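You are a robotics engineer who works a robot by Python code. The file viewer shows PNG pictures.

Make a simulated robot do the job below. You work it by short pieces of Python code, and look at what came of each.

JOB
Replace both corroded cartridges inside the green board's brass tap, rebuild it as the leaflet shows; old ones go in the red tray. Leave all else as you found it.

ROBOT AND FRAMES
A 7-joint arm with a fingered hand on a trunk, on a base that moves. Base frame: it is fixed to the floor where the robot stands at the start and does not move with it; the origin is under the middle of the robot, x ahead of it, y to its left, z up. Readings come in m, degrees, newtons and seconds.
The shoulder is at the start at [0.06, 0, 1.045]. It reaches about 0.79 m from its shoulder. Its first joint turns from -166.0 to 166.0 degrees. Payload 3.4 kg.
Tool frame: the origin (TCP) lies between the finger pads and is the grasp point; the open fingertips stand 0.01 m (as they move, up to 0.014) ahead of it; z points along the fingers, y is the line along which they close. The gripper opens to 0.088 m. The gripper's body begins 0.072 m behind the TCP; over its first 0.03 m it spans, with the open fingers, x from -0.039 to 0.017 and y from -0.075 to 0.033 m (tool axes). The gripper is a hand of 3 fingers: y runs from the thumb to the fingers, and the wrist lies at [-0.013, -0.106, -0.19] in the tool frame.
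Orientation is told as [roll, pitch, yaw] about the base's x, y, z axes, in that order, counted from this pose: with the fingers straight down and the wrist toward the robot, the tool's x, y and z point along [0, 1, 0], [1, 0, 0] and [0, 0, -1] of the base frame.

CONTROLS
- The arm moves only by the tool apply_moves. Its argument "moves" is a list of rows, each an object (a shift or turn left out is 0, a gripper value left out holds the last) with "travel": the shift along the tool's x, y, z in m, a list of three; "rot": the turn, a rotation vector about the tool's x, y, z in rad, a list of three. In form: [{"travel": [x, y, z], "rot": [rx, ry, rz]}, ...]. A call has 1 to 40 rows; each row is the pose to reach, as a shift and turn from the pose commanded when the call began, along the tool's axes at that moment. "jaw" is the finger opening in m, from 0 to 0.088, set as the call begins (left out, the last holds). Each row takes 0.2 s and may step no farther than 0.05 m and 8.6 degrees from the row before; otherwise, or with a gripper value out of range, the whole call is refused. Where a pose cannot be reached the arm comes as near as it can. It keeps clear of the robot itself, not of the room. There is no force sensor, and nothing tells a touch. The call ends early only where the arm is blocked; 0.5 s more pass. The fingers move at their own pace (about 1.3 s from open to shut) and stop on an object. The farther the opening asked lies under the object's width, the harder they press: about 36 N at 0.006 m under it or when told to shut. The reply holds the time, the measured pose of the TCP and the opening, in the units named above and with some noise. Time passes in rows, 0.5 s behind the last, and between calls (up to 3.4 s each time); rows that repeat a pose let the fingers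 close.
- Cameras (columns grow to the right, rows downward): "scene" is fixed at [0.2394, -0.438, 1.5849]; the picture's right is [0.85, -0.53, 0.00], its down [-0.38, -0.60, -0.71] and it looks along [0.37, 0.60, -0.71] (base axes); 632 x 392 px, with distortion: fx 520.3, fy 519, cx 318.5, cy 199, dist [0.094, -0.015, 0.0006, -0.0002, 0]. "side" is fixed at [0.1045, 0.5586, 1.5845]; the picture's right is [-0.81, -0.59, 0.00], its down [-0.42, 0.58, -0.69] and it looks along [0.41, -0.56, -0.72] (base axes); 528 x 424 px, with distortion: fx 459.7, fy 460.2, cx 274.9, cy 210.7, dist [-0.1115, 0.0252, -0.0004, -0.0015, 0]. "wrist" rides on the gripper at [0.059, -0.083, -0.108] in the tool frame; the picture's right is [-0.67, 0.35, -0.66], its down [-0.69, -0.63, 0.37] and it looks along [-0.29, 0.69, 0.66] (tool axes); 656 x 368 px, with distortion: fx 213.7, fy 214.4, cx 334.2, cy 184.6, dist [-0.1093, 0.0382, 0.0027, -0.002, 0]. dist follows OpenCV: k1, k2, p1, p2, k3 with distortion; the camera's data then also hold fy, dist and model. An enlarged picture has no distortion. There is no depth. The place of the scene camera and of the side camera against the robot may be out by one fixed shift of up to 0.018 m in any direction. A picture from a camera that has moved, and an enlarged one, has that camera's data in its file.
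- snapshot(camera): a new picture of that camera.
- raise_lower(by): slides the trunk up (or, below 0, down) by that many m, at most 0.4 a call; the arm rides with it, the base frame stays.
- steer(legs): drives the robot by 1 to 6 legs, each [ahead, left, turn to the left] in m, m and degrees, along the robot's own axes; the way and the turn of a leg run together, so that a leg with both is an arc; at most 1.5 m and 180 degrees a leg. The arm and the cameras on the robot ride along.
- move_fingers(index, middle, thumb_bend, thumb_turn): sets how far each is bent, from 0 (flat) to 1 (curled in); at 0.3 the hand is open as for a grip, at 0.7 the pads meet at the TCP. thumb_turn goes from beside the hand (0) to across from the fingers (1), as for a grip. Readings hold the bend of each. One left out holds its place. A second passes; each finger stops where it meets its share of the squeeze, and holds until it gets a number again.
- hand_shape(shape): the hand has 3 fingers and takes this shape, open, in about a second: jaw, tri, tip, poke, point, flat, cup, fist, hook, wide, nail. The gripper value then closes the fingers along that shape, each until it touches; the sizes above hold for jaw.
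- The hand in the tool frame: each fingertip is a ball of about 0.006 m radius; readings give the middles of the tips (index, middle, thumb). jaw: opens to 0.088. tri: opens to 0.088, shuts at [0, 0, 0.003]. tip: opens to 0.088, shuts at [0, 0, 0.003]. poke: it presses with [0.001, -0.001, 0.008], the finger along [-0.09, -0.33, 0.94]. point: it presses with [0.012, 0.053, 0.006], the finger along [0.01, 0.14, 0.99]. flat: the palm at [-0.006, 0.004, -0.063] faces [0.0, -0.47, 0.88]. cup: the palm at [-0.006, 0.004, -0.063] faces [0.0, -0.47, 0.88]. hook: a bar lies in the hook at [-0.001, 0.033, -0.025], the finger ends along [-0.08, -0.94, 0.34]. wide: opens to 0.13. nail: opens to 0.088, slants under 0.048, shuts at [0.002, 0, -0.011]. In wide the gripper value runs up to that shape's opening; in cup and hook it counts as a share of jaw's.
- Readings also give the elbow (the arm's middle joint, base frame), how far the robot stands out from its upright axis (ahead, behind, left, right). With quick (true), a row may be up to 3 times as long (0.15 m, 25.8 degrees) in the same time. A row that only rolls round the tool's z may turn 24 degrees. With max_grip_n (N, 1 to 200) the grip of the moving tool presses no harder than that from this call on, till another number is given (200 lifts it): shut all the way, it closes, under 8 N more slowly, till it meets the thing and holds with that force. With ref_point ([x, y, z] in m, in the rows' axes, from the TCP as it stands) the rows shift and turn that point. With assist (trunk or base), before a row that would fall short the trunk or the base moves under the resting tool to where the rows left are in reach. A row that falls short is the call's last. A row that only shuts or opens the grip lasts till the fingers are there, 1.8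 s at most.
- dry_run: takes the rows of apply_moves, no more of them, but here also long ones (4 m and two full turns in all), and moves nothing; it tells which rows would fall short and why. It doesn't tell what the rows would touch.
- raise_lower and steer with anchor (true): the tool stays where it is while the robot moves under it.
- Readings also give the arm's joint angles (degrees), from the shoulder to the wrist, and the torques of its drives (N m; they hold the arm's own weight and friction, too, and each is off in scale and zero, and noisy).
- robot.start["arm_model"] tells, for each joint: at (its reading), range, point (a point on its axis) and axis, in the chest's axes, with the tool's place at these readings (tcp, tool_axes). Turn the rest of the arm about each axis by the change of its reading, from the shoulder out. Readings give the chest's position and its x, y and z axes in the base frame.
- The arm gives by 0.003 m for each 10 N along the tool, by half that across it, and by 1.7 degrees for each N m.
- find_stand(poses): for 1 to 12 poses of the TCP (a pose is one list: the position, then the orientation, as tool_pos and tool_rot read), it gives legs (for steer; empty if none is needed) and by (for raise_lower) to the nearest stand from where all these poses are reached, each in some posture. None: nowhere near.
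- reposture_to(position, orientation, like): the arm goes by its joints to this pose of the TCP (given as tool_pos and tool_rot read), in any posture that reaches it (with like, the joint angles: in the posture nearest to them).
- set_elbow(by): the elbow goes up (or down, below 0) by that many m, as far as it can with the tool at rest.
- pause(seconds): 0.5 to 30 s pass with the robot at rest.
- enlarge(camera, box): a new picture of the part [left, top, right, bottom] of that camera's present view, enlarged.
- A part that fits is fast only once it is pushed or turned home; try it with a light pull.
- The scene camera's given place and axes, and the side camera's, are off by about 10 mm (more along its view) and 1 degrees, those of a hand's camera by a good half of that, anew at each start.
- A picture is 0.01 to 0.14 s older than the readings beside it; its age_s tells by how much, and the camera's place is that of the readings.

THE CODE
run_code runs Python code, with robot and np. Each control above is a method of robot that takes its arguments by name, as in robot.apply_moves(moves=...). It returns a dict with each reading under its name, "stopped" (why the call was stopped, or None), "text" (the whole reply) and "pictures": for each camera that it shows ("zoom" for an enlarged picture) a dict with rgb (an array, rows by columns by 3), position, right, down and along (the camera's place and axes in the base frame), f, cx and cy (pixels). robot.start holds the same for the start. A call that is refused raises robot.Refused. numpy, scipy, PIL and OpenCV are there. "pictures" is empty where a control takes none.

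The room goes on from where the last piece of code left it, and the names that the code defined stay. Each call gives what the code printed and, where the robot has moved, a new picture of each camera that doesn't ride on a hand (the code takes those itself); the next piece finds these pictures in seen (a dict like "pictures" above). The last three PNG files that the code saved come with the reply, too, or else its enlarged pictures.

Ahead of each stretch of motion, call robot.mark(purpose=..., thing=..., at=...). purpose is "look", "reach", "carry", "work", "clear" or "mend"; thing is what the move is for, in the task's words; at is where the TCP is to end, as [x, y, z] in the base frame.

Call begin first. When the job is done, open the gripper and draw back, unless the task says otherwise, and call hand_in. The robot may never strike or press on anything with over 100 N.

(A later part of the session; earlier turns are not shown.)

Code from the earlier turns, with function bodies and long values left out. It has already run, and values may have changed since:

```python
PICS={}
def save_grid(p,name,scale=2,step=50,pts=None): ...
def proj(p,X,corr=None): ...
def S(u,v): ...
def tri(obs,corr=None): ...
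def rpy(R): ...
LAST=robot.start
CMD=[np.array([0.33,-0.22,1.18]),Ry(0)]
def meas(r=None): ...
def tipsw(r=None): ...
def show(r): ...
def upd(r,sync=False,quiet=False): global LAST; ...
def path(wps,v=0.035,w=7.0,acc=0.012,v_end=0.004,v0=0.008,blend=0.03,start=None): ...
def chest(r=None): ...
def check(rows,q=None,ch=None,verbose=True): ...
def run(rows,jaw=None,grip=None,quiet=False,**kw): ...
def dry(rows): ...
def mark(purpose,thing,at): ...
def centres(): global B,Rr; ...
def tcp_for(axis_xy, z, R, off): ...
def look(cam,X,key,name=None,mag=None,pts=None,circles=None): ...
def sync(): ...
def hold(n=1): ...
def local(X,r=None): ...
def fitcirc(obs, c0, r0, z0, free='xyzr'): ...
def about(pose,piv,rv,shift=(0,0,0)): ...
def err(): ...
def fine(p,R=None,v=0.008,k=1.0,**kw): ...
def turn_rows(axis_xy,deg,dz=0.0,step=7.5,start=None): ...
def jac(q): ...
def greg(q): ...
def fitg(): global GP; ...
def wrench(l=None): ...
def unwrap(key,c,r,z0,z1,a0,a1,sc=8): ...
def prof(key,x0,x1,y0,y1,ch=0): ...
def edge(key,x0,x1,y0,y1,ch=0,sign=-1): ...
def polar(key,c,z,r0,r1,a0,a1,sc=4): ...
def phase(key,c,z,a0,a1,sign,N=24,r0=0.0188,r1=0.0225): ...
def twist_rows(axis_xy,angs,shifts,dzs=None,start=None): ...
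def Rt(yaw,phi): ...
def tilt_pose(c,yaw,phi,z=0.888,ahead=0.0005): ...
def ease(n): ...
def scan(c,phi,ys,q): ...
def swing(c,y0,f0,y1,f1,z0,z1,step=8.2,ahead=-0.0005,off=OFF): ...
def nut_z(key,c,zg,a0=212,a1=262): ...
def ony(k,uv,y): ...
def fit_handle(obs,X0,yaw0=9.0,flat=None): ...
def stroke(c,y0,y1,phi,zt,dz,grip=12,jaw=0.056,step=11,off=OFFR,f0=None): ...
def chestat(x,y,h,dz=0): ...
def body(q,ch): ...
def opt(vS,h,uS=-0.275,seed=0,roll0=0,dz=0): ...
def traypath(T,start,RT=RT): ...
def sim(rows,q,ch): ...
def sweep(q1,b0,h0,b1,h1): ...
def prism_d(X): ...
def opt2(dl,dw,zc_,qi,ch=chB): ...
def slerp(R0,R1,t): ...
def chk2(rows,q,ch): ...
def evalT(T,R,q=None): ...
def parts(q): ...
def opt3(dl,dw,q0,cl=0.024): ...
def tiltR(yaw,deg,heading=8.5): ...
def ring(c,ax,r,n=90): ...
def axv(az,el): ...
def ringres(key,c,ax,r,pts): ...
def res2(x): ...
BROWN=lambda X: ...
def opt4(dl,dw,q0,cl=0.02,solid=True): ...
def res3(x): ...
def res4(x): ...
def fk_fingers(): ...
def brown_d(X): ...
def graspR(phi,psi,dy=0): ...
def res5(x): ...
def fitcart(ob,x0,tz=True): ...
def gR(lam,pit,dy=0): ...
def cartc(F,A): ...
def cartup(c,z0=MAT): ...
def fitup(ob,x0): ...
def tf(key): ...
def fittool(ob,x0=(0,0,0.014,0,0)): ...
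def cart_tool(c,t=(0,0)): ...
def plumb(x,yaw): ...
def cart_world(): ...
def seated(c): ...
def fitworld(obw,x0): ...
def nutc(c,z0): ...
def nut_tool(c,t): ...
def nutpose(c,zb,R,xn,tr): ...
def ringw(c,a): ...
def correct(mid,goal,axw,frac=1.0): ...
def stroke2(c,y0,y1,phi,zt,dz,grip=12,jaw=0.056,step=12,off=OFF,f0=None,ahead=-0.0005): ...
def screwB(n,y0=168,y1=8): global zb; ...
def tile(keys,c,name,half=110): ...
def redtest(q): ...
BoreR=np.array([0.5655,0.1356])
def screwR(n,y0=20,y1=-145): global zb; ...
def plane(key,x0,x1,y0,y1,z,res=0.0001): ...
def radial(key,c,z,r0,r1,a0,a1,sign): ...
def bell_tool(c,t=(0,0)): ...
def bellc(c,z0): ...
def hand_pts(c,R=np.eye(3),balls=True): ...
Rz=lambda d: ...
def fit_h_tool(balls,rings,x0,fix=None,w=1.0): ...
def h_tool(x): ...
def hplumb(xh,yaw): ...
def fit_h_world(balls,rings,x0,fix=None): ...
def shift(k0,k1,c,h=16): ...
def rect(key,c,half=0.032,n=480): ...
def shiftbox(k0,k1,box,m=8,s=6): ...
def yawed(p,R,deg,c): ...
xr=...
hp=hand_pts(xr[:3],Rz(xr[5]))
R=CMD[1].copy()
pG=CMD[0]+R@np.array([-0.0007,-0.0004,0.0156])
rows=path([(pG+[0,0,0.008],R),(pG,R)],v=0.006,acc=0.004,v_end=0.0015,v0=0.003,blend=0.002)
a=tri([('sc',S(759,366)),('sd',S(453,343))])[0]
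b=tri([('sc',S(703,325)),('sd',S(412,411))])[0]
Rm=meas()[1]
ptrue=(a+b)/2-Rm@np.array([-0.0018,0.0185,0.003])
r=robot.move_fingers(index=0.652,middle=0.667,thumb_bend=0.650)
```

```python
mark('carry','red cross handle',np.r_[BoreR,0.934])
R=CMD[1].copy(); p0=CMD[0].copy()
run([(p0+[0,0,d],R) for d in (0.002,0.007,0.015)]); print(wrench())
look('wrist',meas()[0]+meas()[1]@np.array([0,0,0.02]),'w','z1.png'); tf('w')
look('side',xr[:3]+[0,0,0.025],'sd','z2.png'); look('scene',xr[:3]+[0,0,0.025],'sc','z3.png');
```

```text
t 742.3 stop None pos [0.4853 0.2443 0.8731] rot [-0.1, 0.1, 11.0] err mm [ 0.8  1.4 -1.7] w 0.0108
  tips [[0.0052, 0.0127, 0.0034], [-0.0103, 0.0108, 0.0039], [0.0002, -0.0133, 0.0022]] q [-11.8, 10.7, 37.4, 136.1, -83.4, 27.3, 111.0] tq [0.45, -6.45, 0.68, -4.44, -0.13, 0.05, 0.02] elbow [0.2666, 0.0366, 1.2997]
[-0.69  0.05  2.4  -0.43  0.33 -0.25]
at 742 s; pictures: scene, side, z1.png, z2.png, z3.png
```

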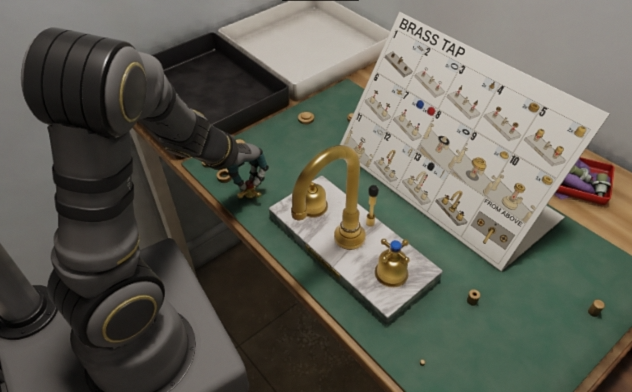

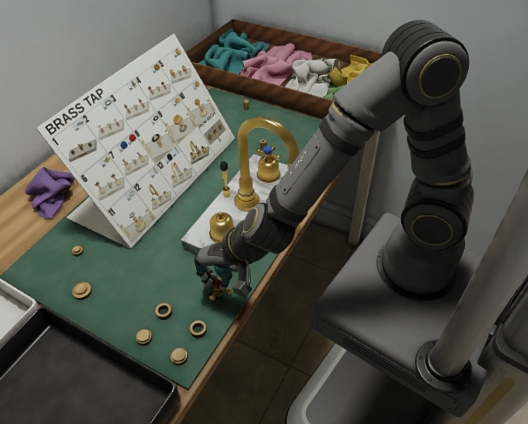

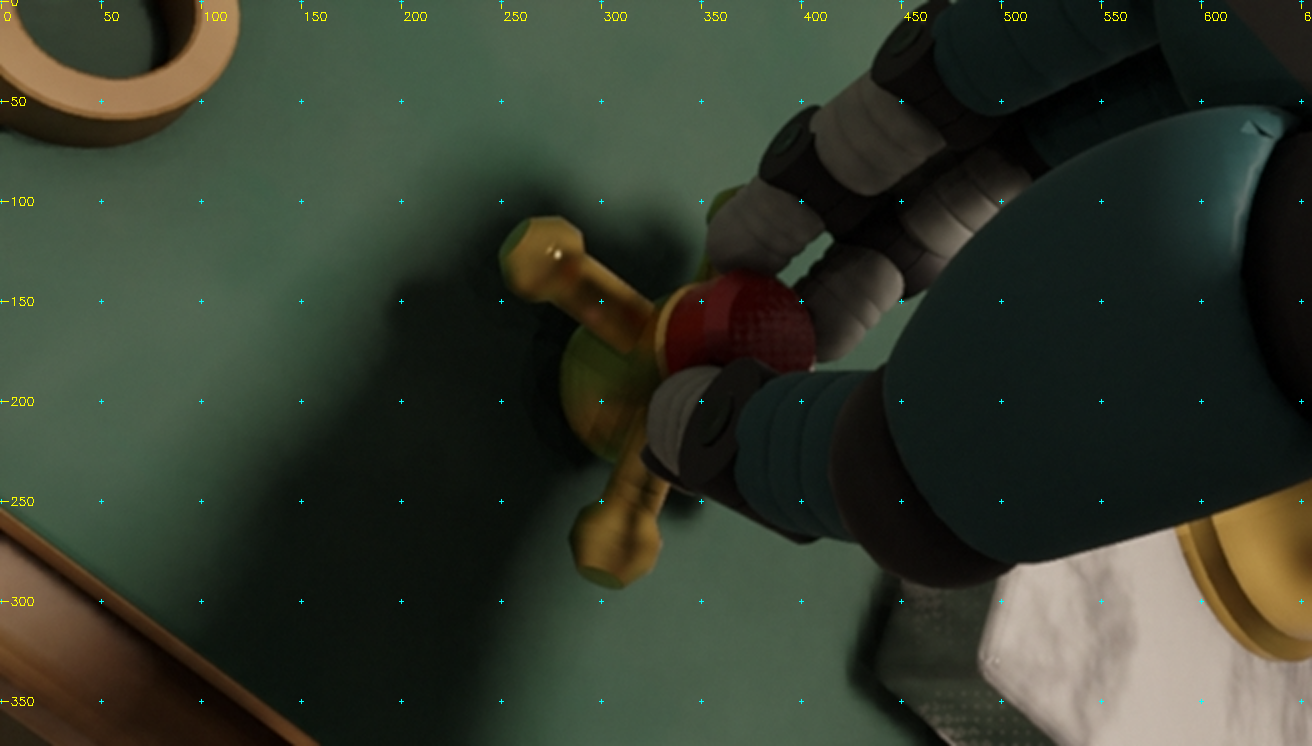

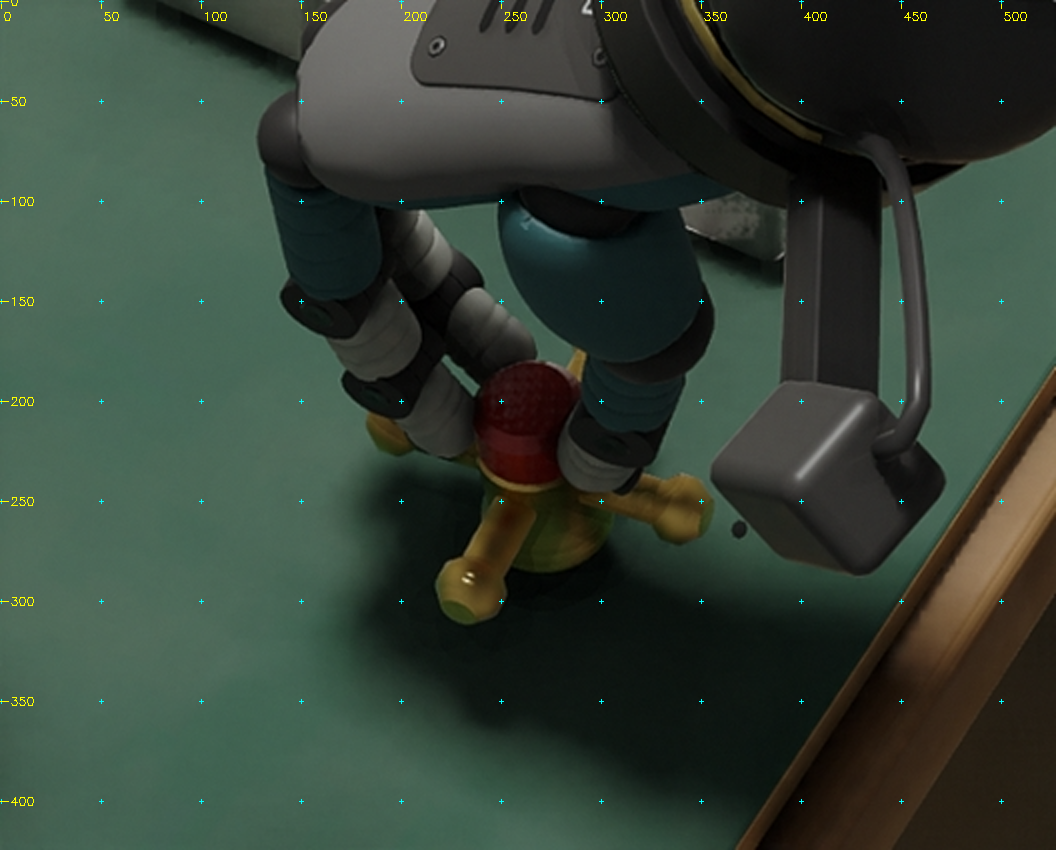

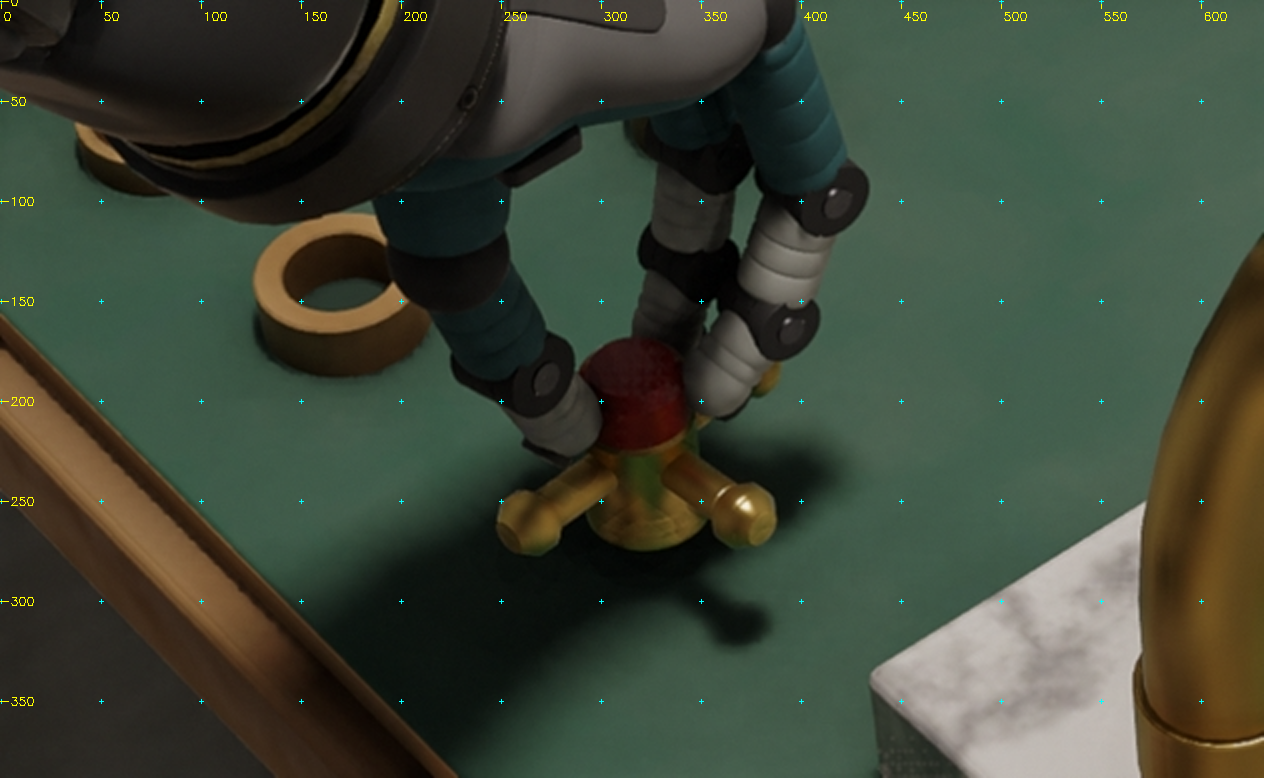

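```python
xw,aw,pts=fit_h_world([('sc',2,(529,522)),('sc',3,(745,514)),('sd',1,(471,591)),('sd',2,(681,509))],
  [('sc',0.015,0.0101,[(587,515),(610,541),(645,550),(680,541),(705,515)]),('sd',0.015,0.0101,[(530,571),(570,566),(600,546),(613,515)]),('sd',-0.0075,0.009,[(490,470),(525,484),(555,478)])],[0.486,0.243,0.859,0,0,15])
xh=fit_h_tool([('w',0,(541,259)),('w',3,(615,544))],[('w',-0.0075,0.009,[(665,345),(672,312),(700,284)]),('w',0.015,0.0101,[(561,385),(570,425),(600,458),(575,340)]),('w',-0.0175,0.007,[(816,345),(800,298),(730,335)])],[0,0,0.015,0,0,-4])
print('from world',local(xw[:3]),meas()[1].T@aw)
stR=np.array([0.5656,0.1355])
bot=xw[:3]+0.015*aw
p1,R1=correct(bot,bot,aw,1.0)
# turn about the hub bottom, then shift
dy=9-xw[5]; d=p1-(bot-(meas()[0]-CMD[0])*0)
Q=Rz(dy); off=(CMD[0]-meas()[0])
rel=R1@CMD[1].T@(meas()[0]-bot)      # TCP relative to the hub bottom once plumb
RT=Q@R1; pT=np.r_[stR,0.9255]+Q@rel
print(pT,rpy(RT),off)
wps=[(CMD[0]+[0.004,-0.002,0.05],CMD[1]),(np.r_[pT[:2]+[-0.02,0.03],0.975],RT),(pT+[0,0,0.012],RT),(pT,RT)]
rows=path(wps,v=0.022,w=5,acc=0.006,v_end=0.002,blend=0.015); check(rows); print(sim(rows,np.array(LAST['joint angles']),chest())); print(np.array([r[0] for r in rows]))
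```

```text
world: middle [0.4863 0.2427 0.8574] down axis [-1.   0.4] arms 16.3 rms 1.0 bottom [0.486  0.2428 0.8424]
tool: middle [-0.0004 -0.0009  0.0154] tilt [-0.6 -0.7] arms -4.5 rms 0.6 cap mid [-0.0003 -0.0007  0.0039] bottom [-0.0006 -0.0011  0.0304]
from world [-0.0018  0.0007  0.0157] [ 0.0115 -0.0142  0.9998]
[0.5646 0.1374 0.9561] [-0.562  -0.9142  3.7713] [-0.0008 -0.0014  0.0017]
rows 13 clear {'spout': (0.037, 11, 7), 'leaf': (0.16, 12, 1), 'knob': (0.074, 12, 1)} ikerr 0.0002 q [ -0.  -4.  24. 132. -35.  20.  51.] elbow [0.2113 0.0154 1.3077]
[[-11.   8.  38. 136. -79.  26. 107.   0.]
 [ -9.   5.  39. 136. -70.  26.  98.   0.]
 [ -8.   0.  40. 135. -59.  25.  87.   0.]
 [ -6.  -3.  38. 134. -51.  25.  78.   0.]
 [ -5.  -4.  36. 134. -45.  24.  71.   0.]
 [ -4.  -6.  33. 133. -41.  24.  65.   0.]
 [ -4.  -7.  30. 132. -37.  25.  59.   0.]
 [ -3.  -7.  28. 131. -34.  25.  55.   0.]
 [ -2.  -7.  26. 131. -32.  24.  51.   0.]
 [ -2.  -6.  24. 131. -31.  23.  48.   0.]
 [ -1.  -5.  23. 131. -32.  21.  47.   0.]
 [ -0.  -5.  23. 131. -34.  20.  49.   0.]
 [ -0.  -4.  24. 132. -35.  20.  51.   0.]]
[[0.4853 0.2425 0.8849]
 [0.4865 0.2419 0.9004]
 [0.4894 0.2393 0.9199]
 [0.4987 0.2276 0.9339]
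 [0.5097 0.2131 0.9438]
 [0.5207 0.1987 0.9537]
 [0.5318 0.1842 0.9635]
 [0.5423 0.1701 0.9716]
 [0.5515 0.1569 0.9724]
 [0.5586 0.1463 0.9698]
 [0.5635 0.1389 0.9657]
 [0.5646 0.1374 0.9596]
 [0.5646 0.1374 0.9561]]
at 742 s; pictures: none, as the robot has not moved
```

```python
pT=np.array([0.5650,0.1367,0.9565])
wps=[(CMD[0]+[0.004,-0.002,0.05],CMD[1]),(np.r_[pT[:2]+[-0.02,0.03],0.975],RT),(pT+[0,0,0.012],RT),(pT,RT)]
rows=path(wps,v=0.022,w=5,acc=0.006,v_end=0.002,blend=0.015)
mark('carry','red cross handle',pT+[0,0,-0.021])
run(rows); print(wrench())
X2=np.r_[stR,0.935]; ov2=hand_pts(np.r_[stR,0.9405],Rz(9))
look('wrist',meas()[0]+meas()[1]@np.array([0,0,0.02]),'w','z1.png'); tf('w')
look('side',X2,'sd','z2.png',pts=ov2); look('scene',X2,'sc','z3.png',pts=ov2);
```

```text
t 745.3 stop None pos [0.5655 0.1375 0.9571] rot [-0.7, -0.7, 3.8] err mm [0.5 0.8 0.6] w 0.0108
  tips [[0.0052, 0.0127, 0.0034], [-0.0103, 0.0108, 0.0039], [0.0002, -0.0133, 0.0022]] q [-1.0, -4.0, 22.9, 131.0, -34.8, 20.5, 50.0] tq [0.45, -4.88, 0.0, -5.04, -0.2, -0.5, 0.06] elbow [0.2115, 0.0142, 1.3101]
[ 1.06  0.5  -0.21 -0.04  0.34 -0.04]
at 745 s; pictures: scene, side, z1.png, z2.png, z3.png
```

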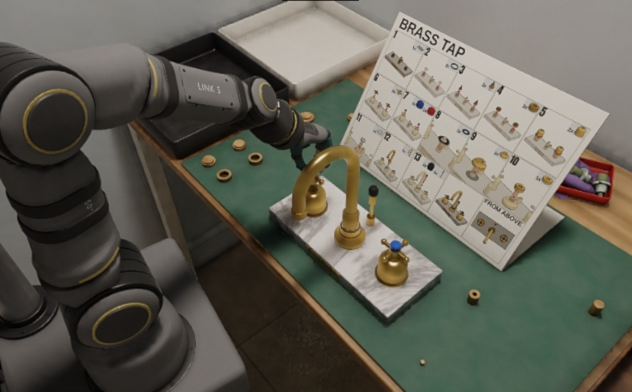

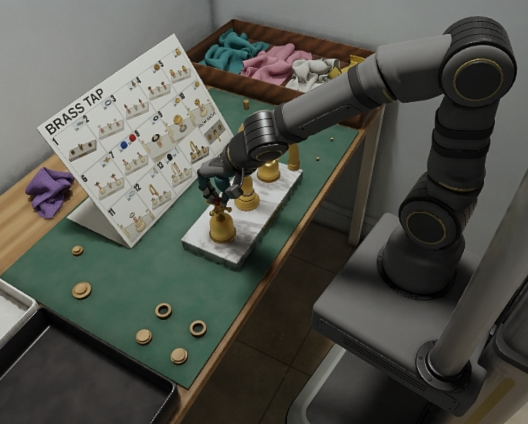

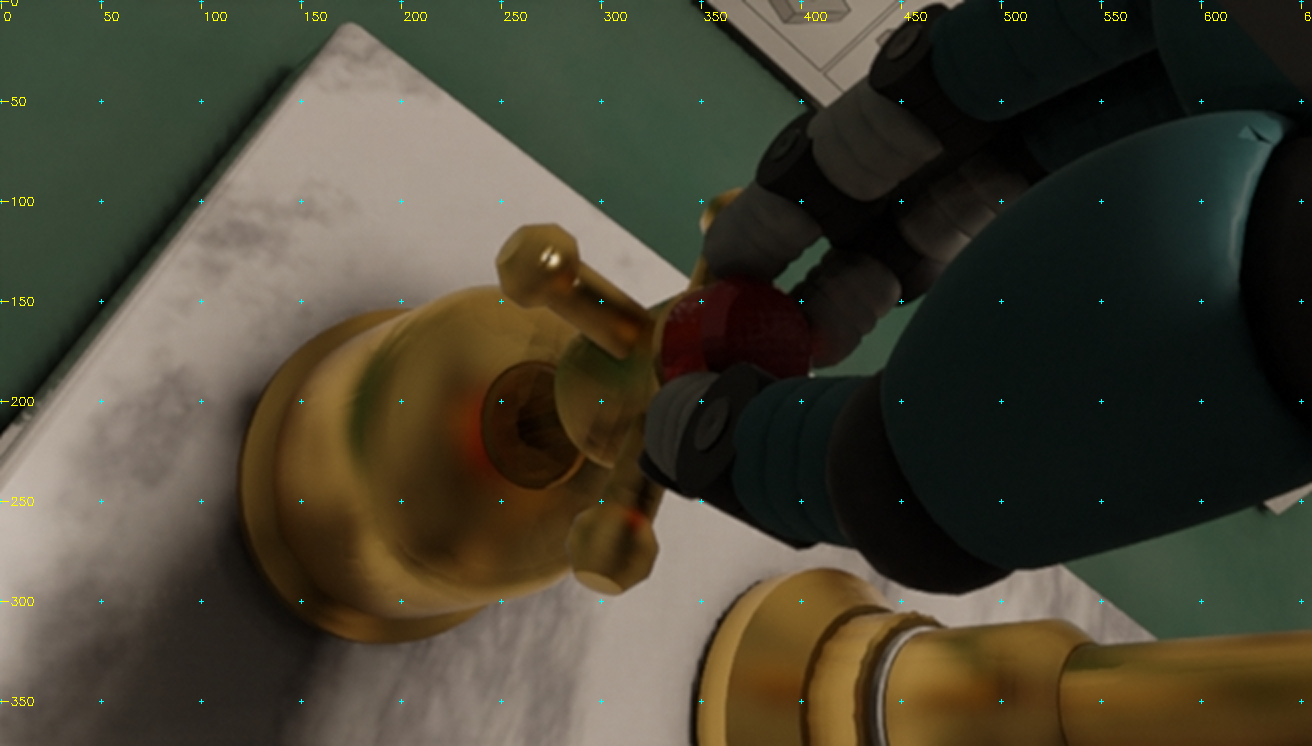

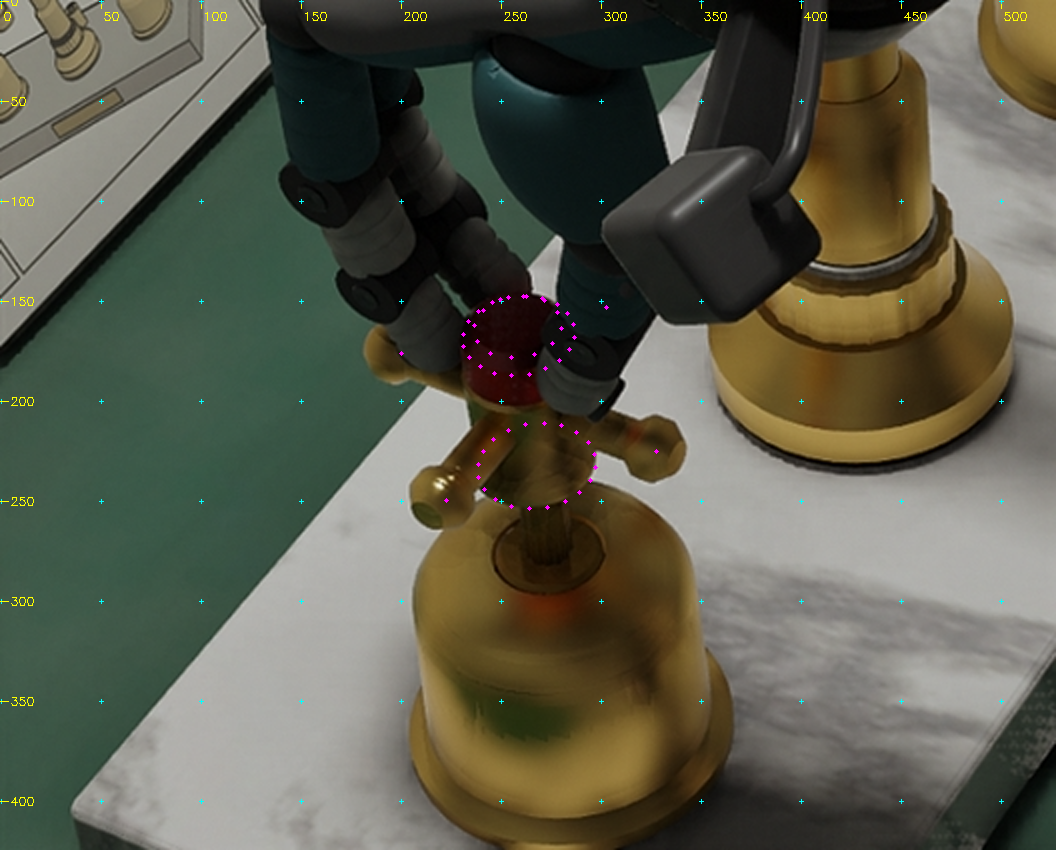

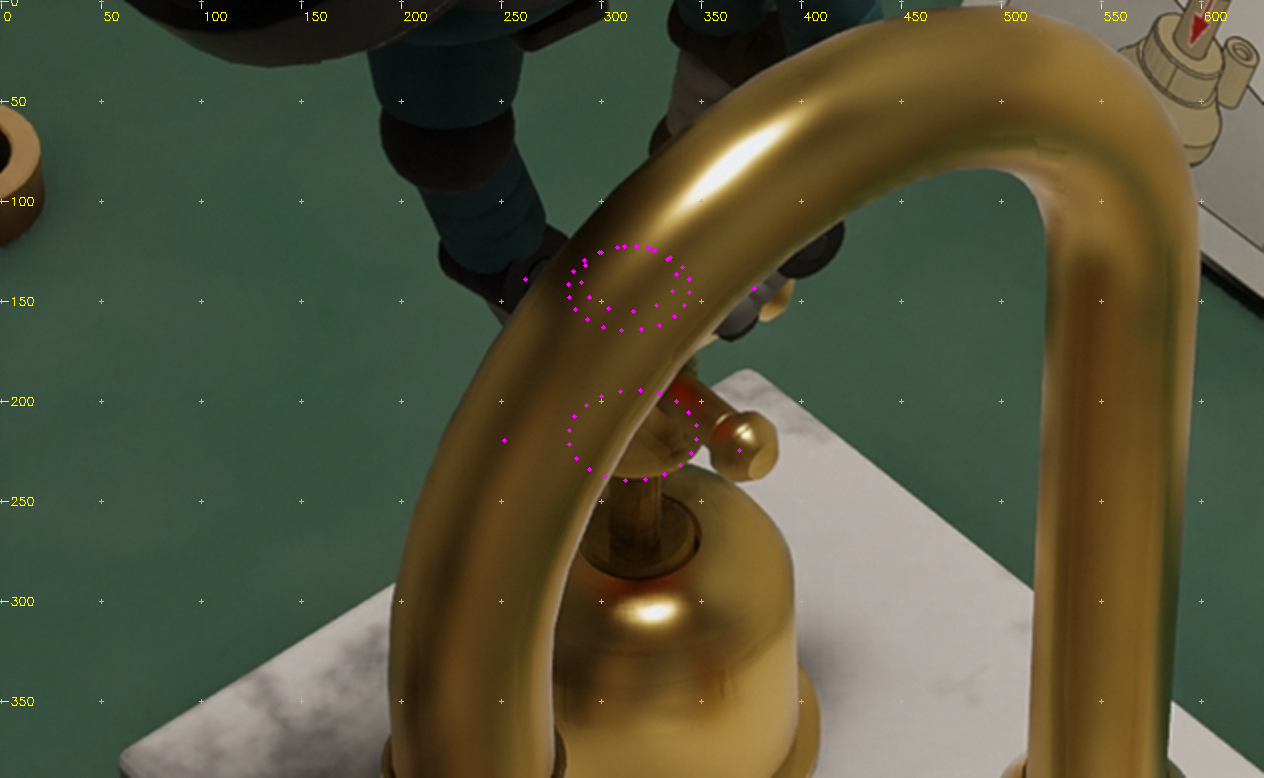

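```python
xw,aw,pts=fit_h_world([('sc',3,(744,445)),('sd',1,(443,496)),('sd',2,(653,449))],
  [('sc',0.015,0.0101,[(615,475),(640,478),(675,470),(700,442)]),('sd',0.015,0.0101,[(485,490),(530,507),(570,498),(594,462)]),('sd',-0.0075,0.009,[(480,397),(515,406)])],[0.5656,0.1355,0.941,0,0,9])
st=np.vstack([ring(np.r_[stR,z],np.array([0,0,1.]),0.0038,12) for z in (0.904,0.912,0.92)])
save_grid(PICS['sc'],'z1.png',pts=proj(PICS['sc'],np.vstack([pts,st])))
save_grid(PICS['sd'],'z2.png',pts=proj(PICS['sd'],np.vstack([pts,st])))
```

```text
world: middle [0.5662 0.1356 0.9411] down axis [ 0.  -0.1] arms 9.1 rms 1.0 bottom [0.5662 0.1355 0.9261]
at 745 s; pictures: z1.png, z2.png
```

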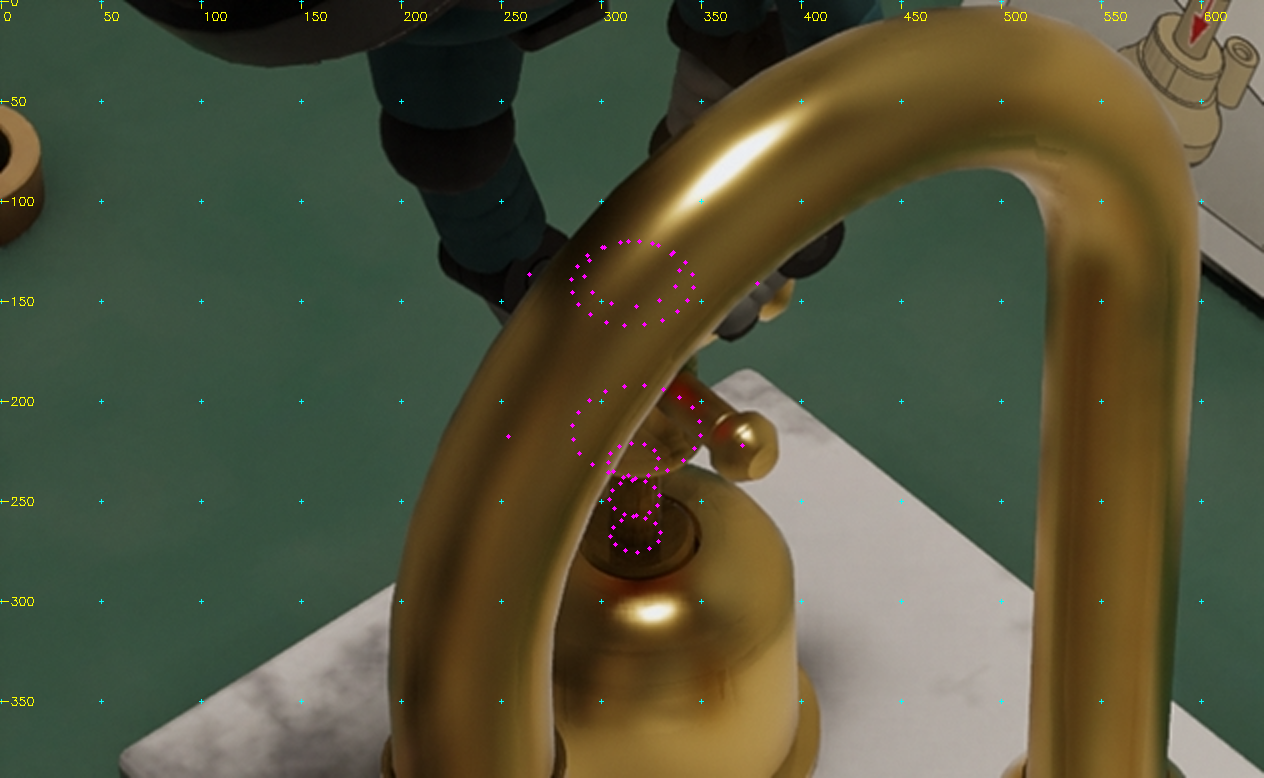

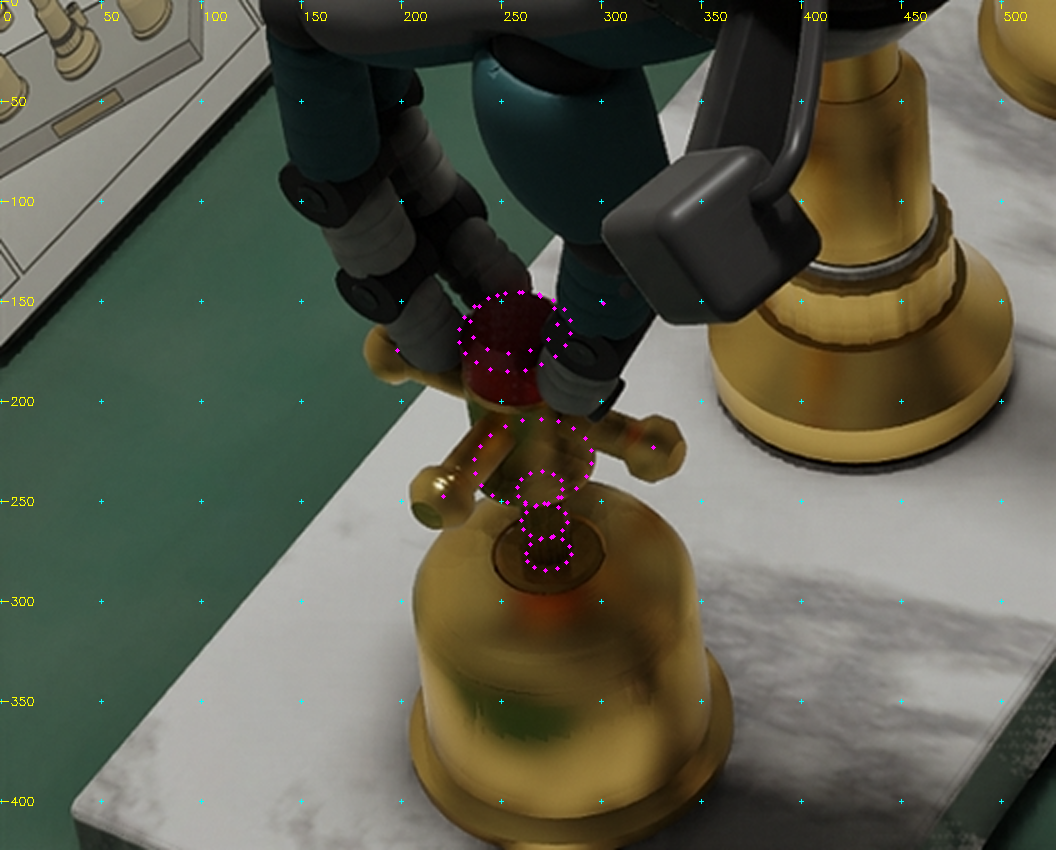

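```python
RS=CMD[1].copy(); pS=CMD[0]+np.array([-0.0005,0,-0.0214])
mark('carry','red cross handle',pS)
rows=path([(np.r_[pS[:2],CMD[0][2]-0.003],RS),(pS,RS)],v=0.004,w=1.6,acc=0.004,v_end=0.001,v0=0.001,blend=0.001)
check(rows); run(rows); print(err(),wrench())
X=np.r_[stR,0.925]; ov=hand_pts(np.r_[stR,0.9195],Rz(9))
look('side',X,'sd0','z2.png',pts=ov); look('scene',X,'sc0','z1.png',pts=ov); look('wrist',meas()[0]+meas()[1]@np.array([0,0,0.02]),'w','z3.png');
```

```text
rows 7 clear {'spout': (0.037, 2, 7), 'leaf': (0.151, 6, 1), 'knob': (0.069, 6, 1)} ikerr 0.0002 q [  0.  -1.  25. 133. -47.  17.  62.] elbow [0.2254 0.0155 1.3066]
t 747.1 stop None pos [0.5642 0.136  0.936 ] rot [-0.8, -0.9, 3.7] err mm [-0.3 -0.7  0.9] w 0.0108
  tips [[0.0052, 0.0127, 0.0034], [-0.0103, 0.0108, 0.0039], [0.0002, -0.0133, 0.0022]] q [0.1, -0.9, 24.4, 132.7, -46.5, 17.7, 61.7] tq [0.11, -4.48, -0.2, -4.67, -0.17, -0.26, 0.08] elbow [0.2259, 0.0166, 1.3056]
[-0.0003 -0.0007  0.0009] [ 2.43  1.33 -1.96 -0.31  0.49 -0.24]
at 747 s; pictures: scene, side, z2.png, z1.png, z3.png
```

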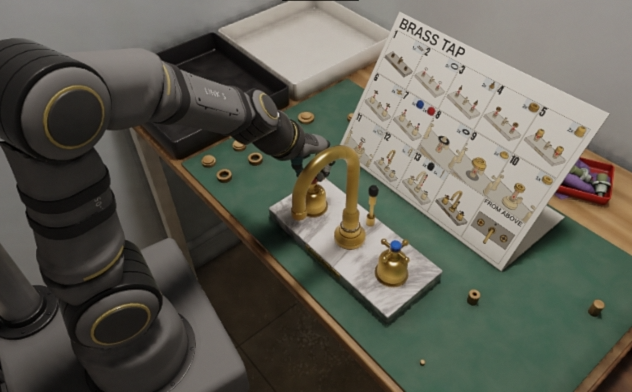

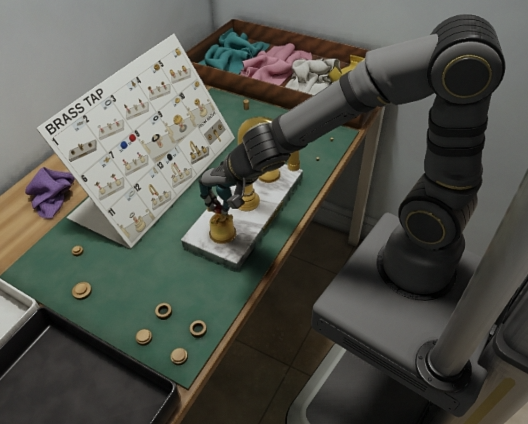

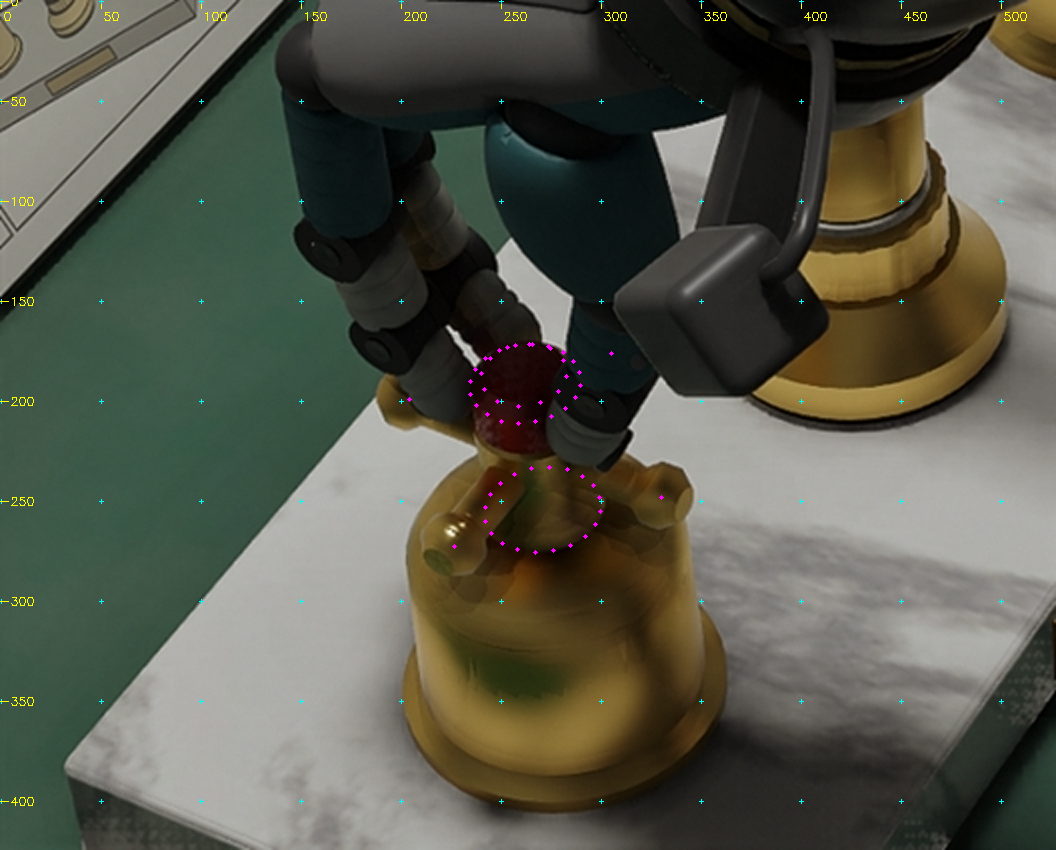

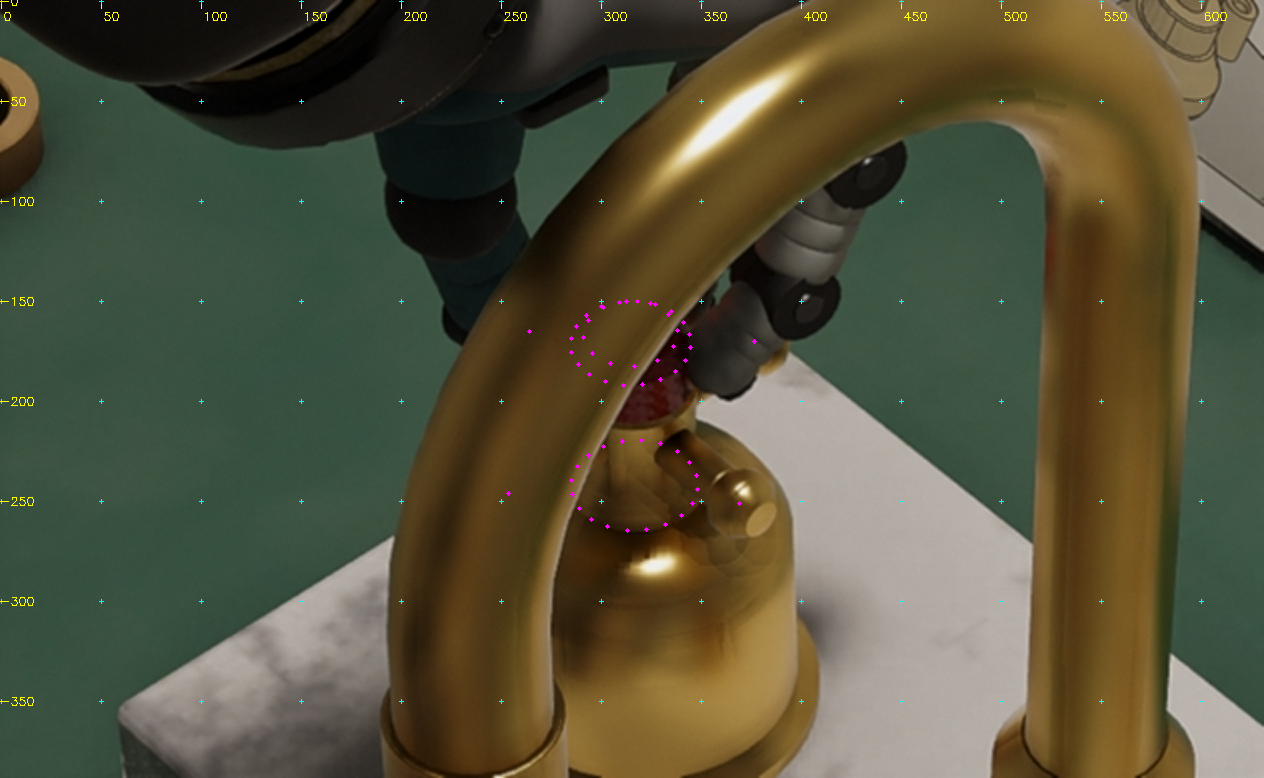

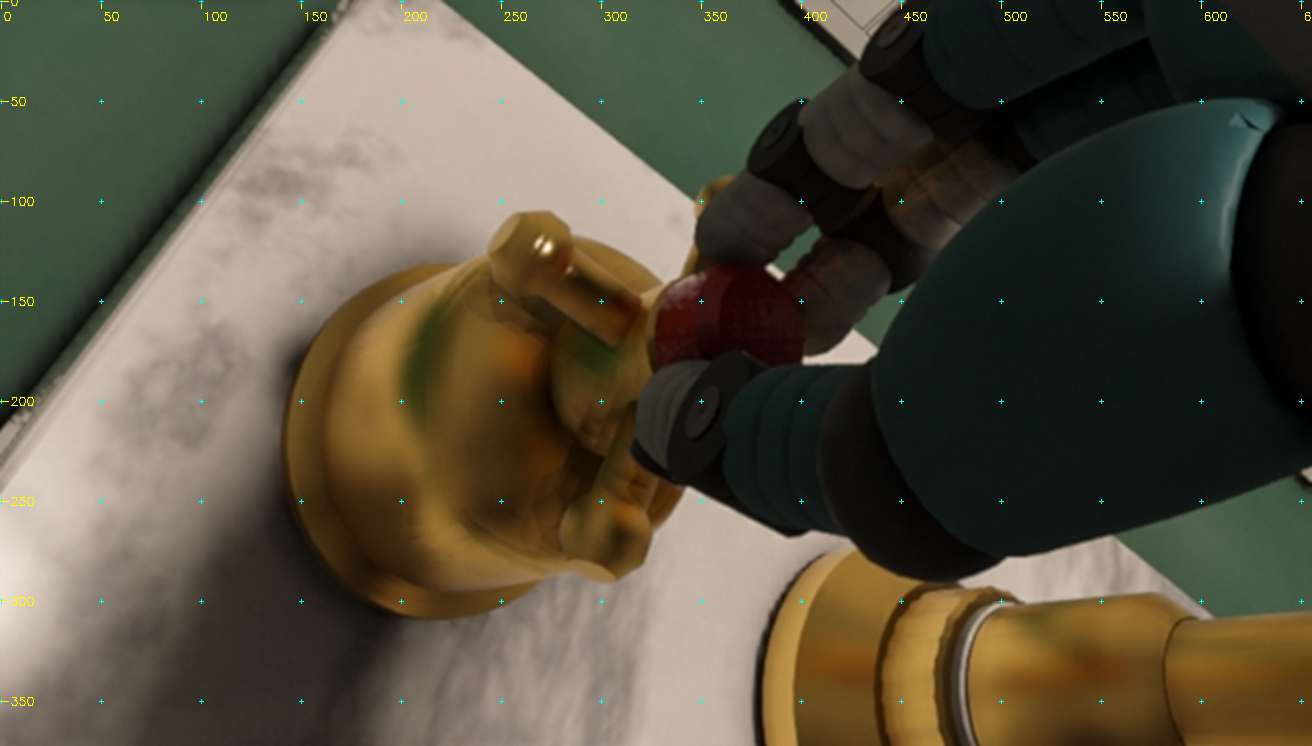

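```python
mark('work','red cross handle',pS+[0,0,-0.009])
rows=[(pS+[0,0,-d],RS) for d in (0.002,0.005,0.008,0.0095)]
run(rows); print(err(),wrench())
look('side',X,'sd1','z2.png',pts=ov); look('wrist',meas()[0]+meas()[1]@np.array([0,0,0.02]),'w','z3.png');
```

```text
t 748.4 stop None pos [0.5628 0.138  0.9308] rot [-0.7, -0.7, 3.6] err mm [-1.7  1.3  5.2] w 0.0126
  tips [[0.0058, 0.0132, 0.0045], [-0.009, 0.0127, 0.0037], [-0.0013, -0.0126, 0.0021]] q [0.0, 0.4, 24.6, 132.7, -49.9, 17.5, 65.1] tq [0.88, 2.65, -0.69, 1.33, 0.14, 0.5, -0.05] elbow [0.2337, 0.015, 1.3059]
[-0.0017  0.0013  0.0052] [  6.95   1.11 -22.96  -0.18   0.63  -0.13]
at 748 s; pictures: scene, side, z2.png, z3.png
```

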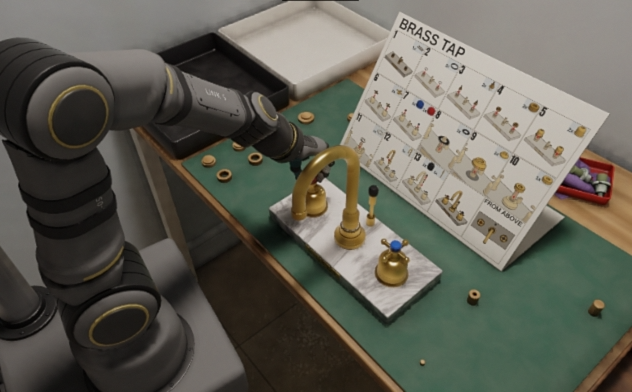

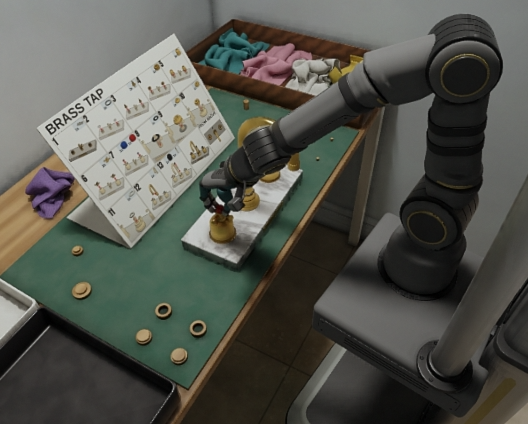

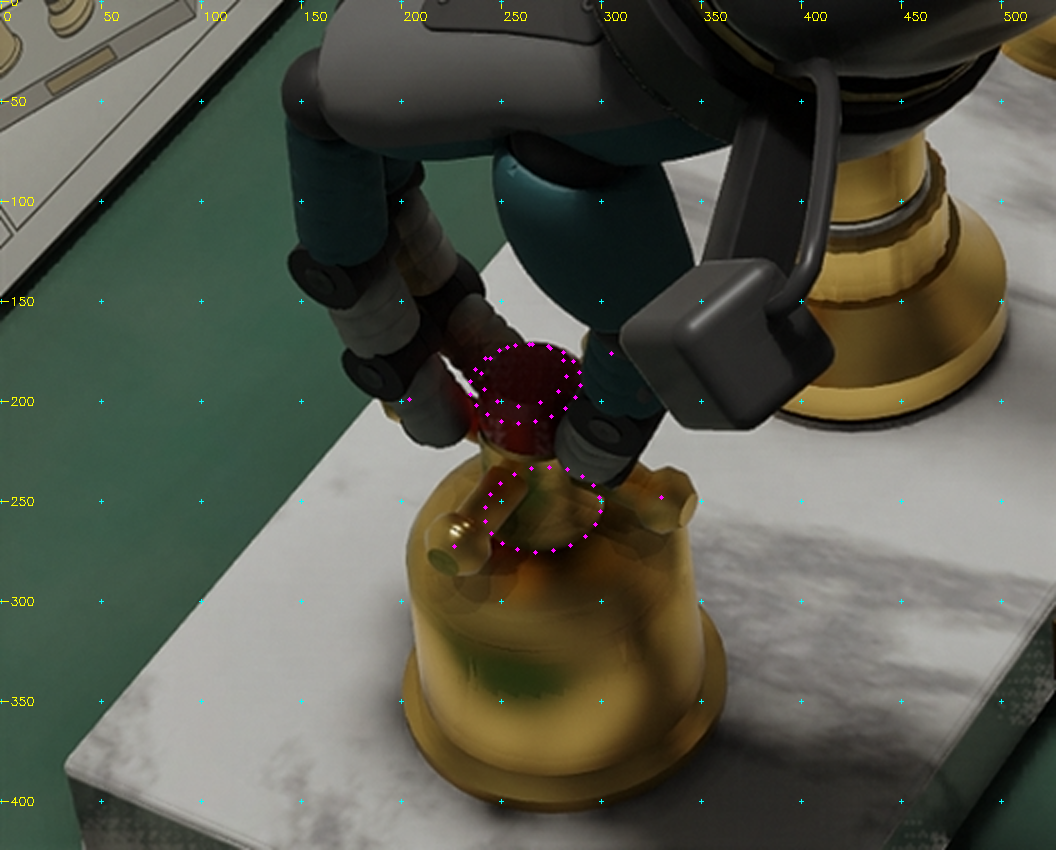

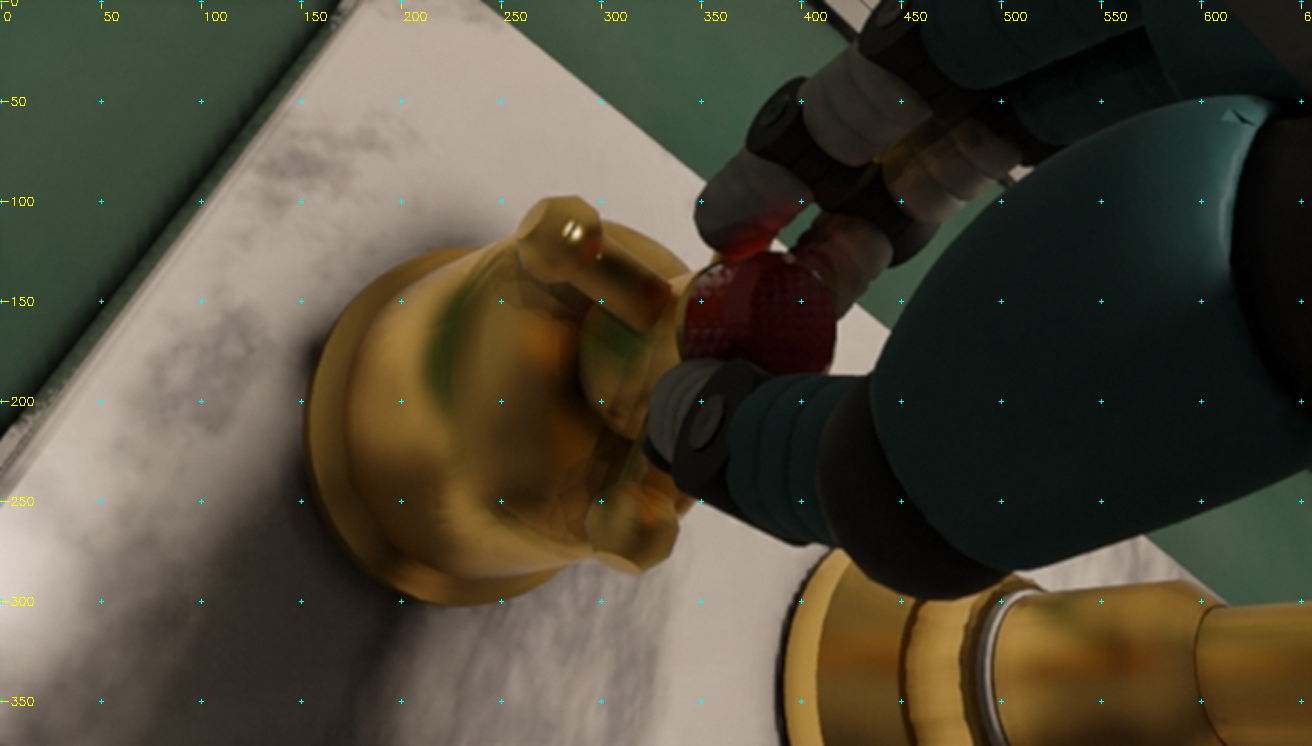

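```python
mark('work','red cross handle',np.r_[pS[:2],0.9335])
run([(np.r_[pS[:2],z],RS) for z in (0.928,0.9305,0.9315)]); print(err(),wrench())
look('side',X,'sd2','z1.png',pts=ov)
run([(np.r_[pS[:2],z],RS) for z in (0.9328,0.9338)]); print(err(),wrench())
look('side',X,'sd3','z2.png',pts=ov)
for k0,k1 in (('sd0','sd2'),('sd2','sd3')):
  for nm,c,h in (('ball-x',(665,497),14),('ball+y',(455,545),14),('cap',(525,365),14),('knuckle',(310,75),14),('cam',(700,330),25),('bell',(560,760),25)):
    try: print(k1,nm,shift(k0,k1,c,h))
    except Exception as e: print(nm,'-')
```

```text
t 749.7 stop None pos [0.5641 0.1362 0.931 ] rot [-0.7, -0.7, 3.6] err mm [-0.4 -0.5 -0.5] w 0.0117
  tips [[0.0046, 0.011, 0.0041], [-0.0082, 0.0101, 0.004], [-0.0011, -0.0149, 0.0012]] q [0.1, -0.2, 24.4, 132.9, -48.8, 17.3, 63.9] tq [0.52, -5.48, -0.5, -3.99, -0.19, -0.16, 0.05] elbow [0.2283, 0.0148, 1.3062]
[-0.0004 -0.0005 -0.0005] [-1.69 -1.72 -0.04  0.15  0.03 -0.  ]
t 750.7 stop None pos [0.5647 0.1362 0.9337] rot [-0.7, -0.7, 3.6] err mm [ 0.2 -0.5 -0.1] w 0.0122
  tips [[0.0045, 0.0117, 0.0048], [-0.0085, 0.011, 0.0038], [-0.0007, -0.0145, 0.0006]] q [0.1, -0.7, 24.3, 132.8, -47.3, 17.5, 62.4] tq [0.1, -5.86, -0.06, -5.04, -0.05, -0.3, 0.02] elbow [0.2277, 0.0147, 1.3043]
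[ 0.0002 -0.0005 -0.0001] [-1.16 -0.45  3.49  0.05  0.76  0.06]
sd2 ball-x (array([2.5, 0. ]), 0.97)
sd2 ball+y (array([3., 0.]), 0.99)
sd2 cap (array([-10.,  -3.]), 0.96)
sd2 knuckle (array([ 1. , 18.5]), 1.0)
sd2 cam (array([ 0., 19.]), 0.94)
sd2 bell (array([0., 0.]), 1.0)
sd3 ball-x (array([ 0. , -9.5]), 0.97)
sd3 ball+y (array([ 2.5, -2. ]), 0.99)
sd3 cap (array([ 6.5, -1.5]), 0.98)
sd3 knuckle (array([  1., -12.]), 1.0)
sd3 cam (array([  2. , -12.5]), 1.0)
sd3 bell (array([0.5, 0. ]), 1.0)
at 751 s; pictures: scene, side, z1.png, z2.png
```

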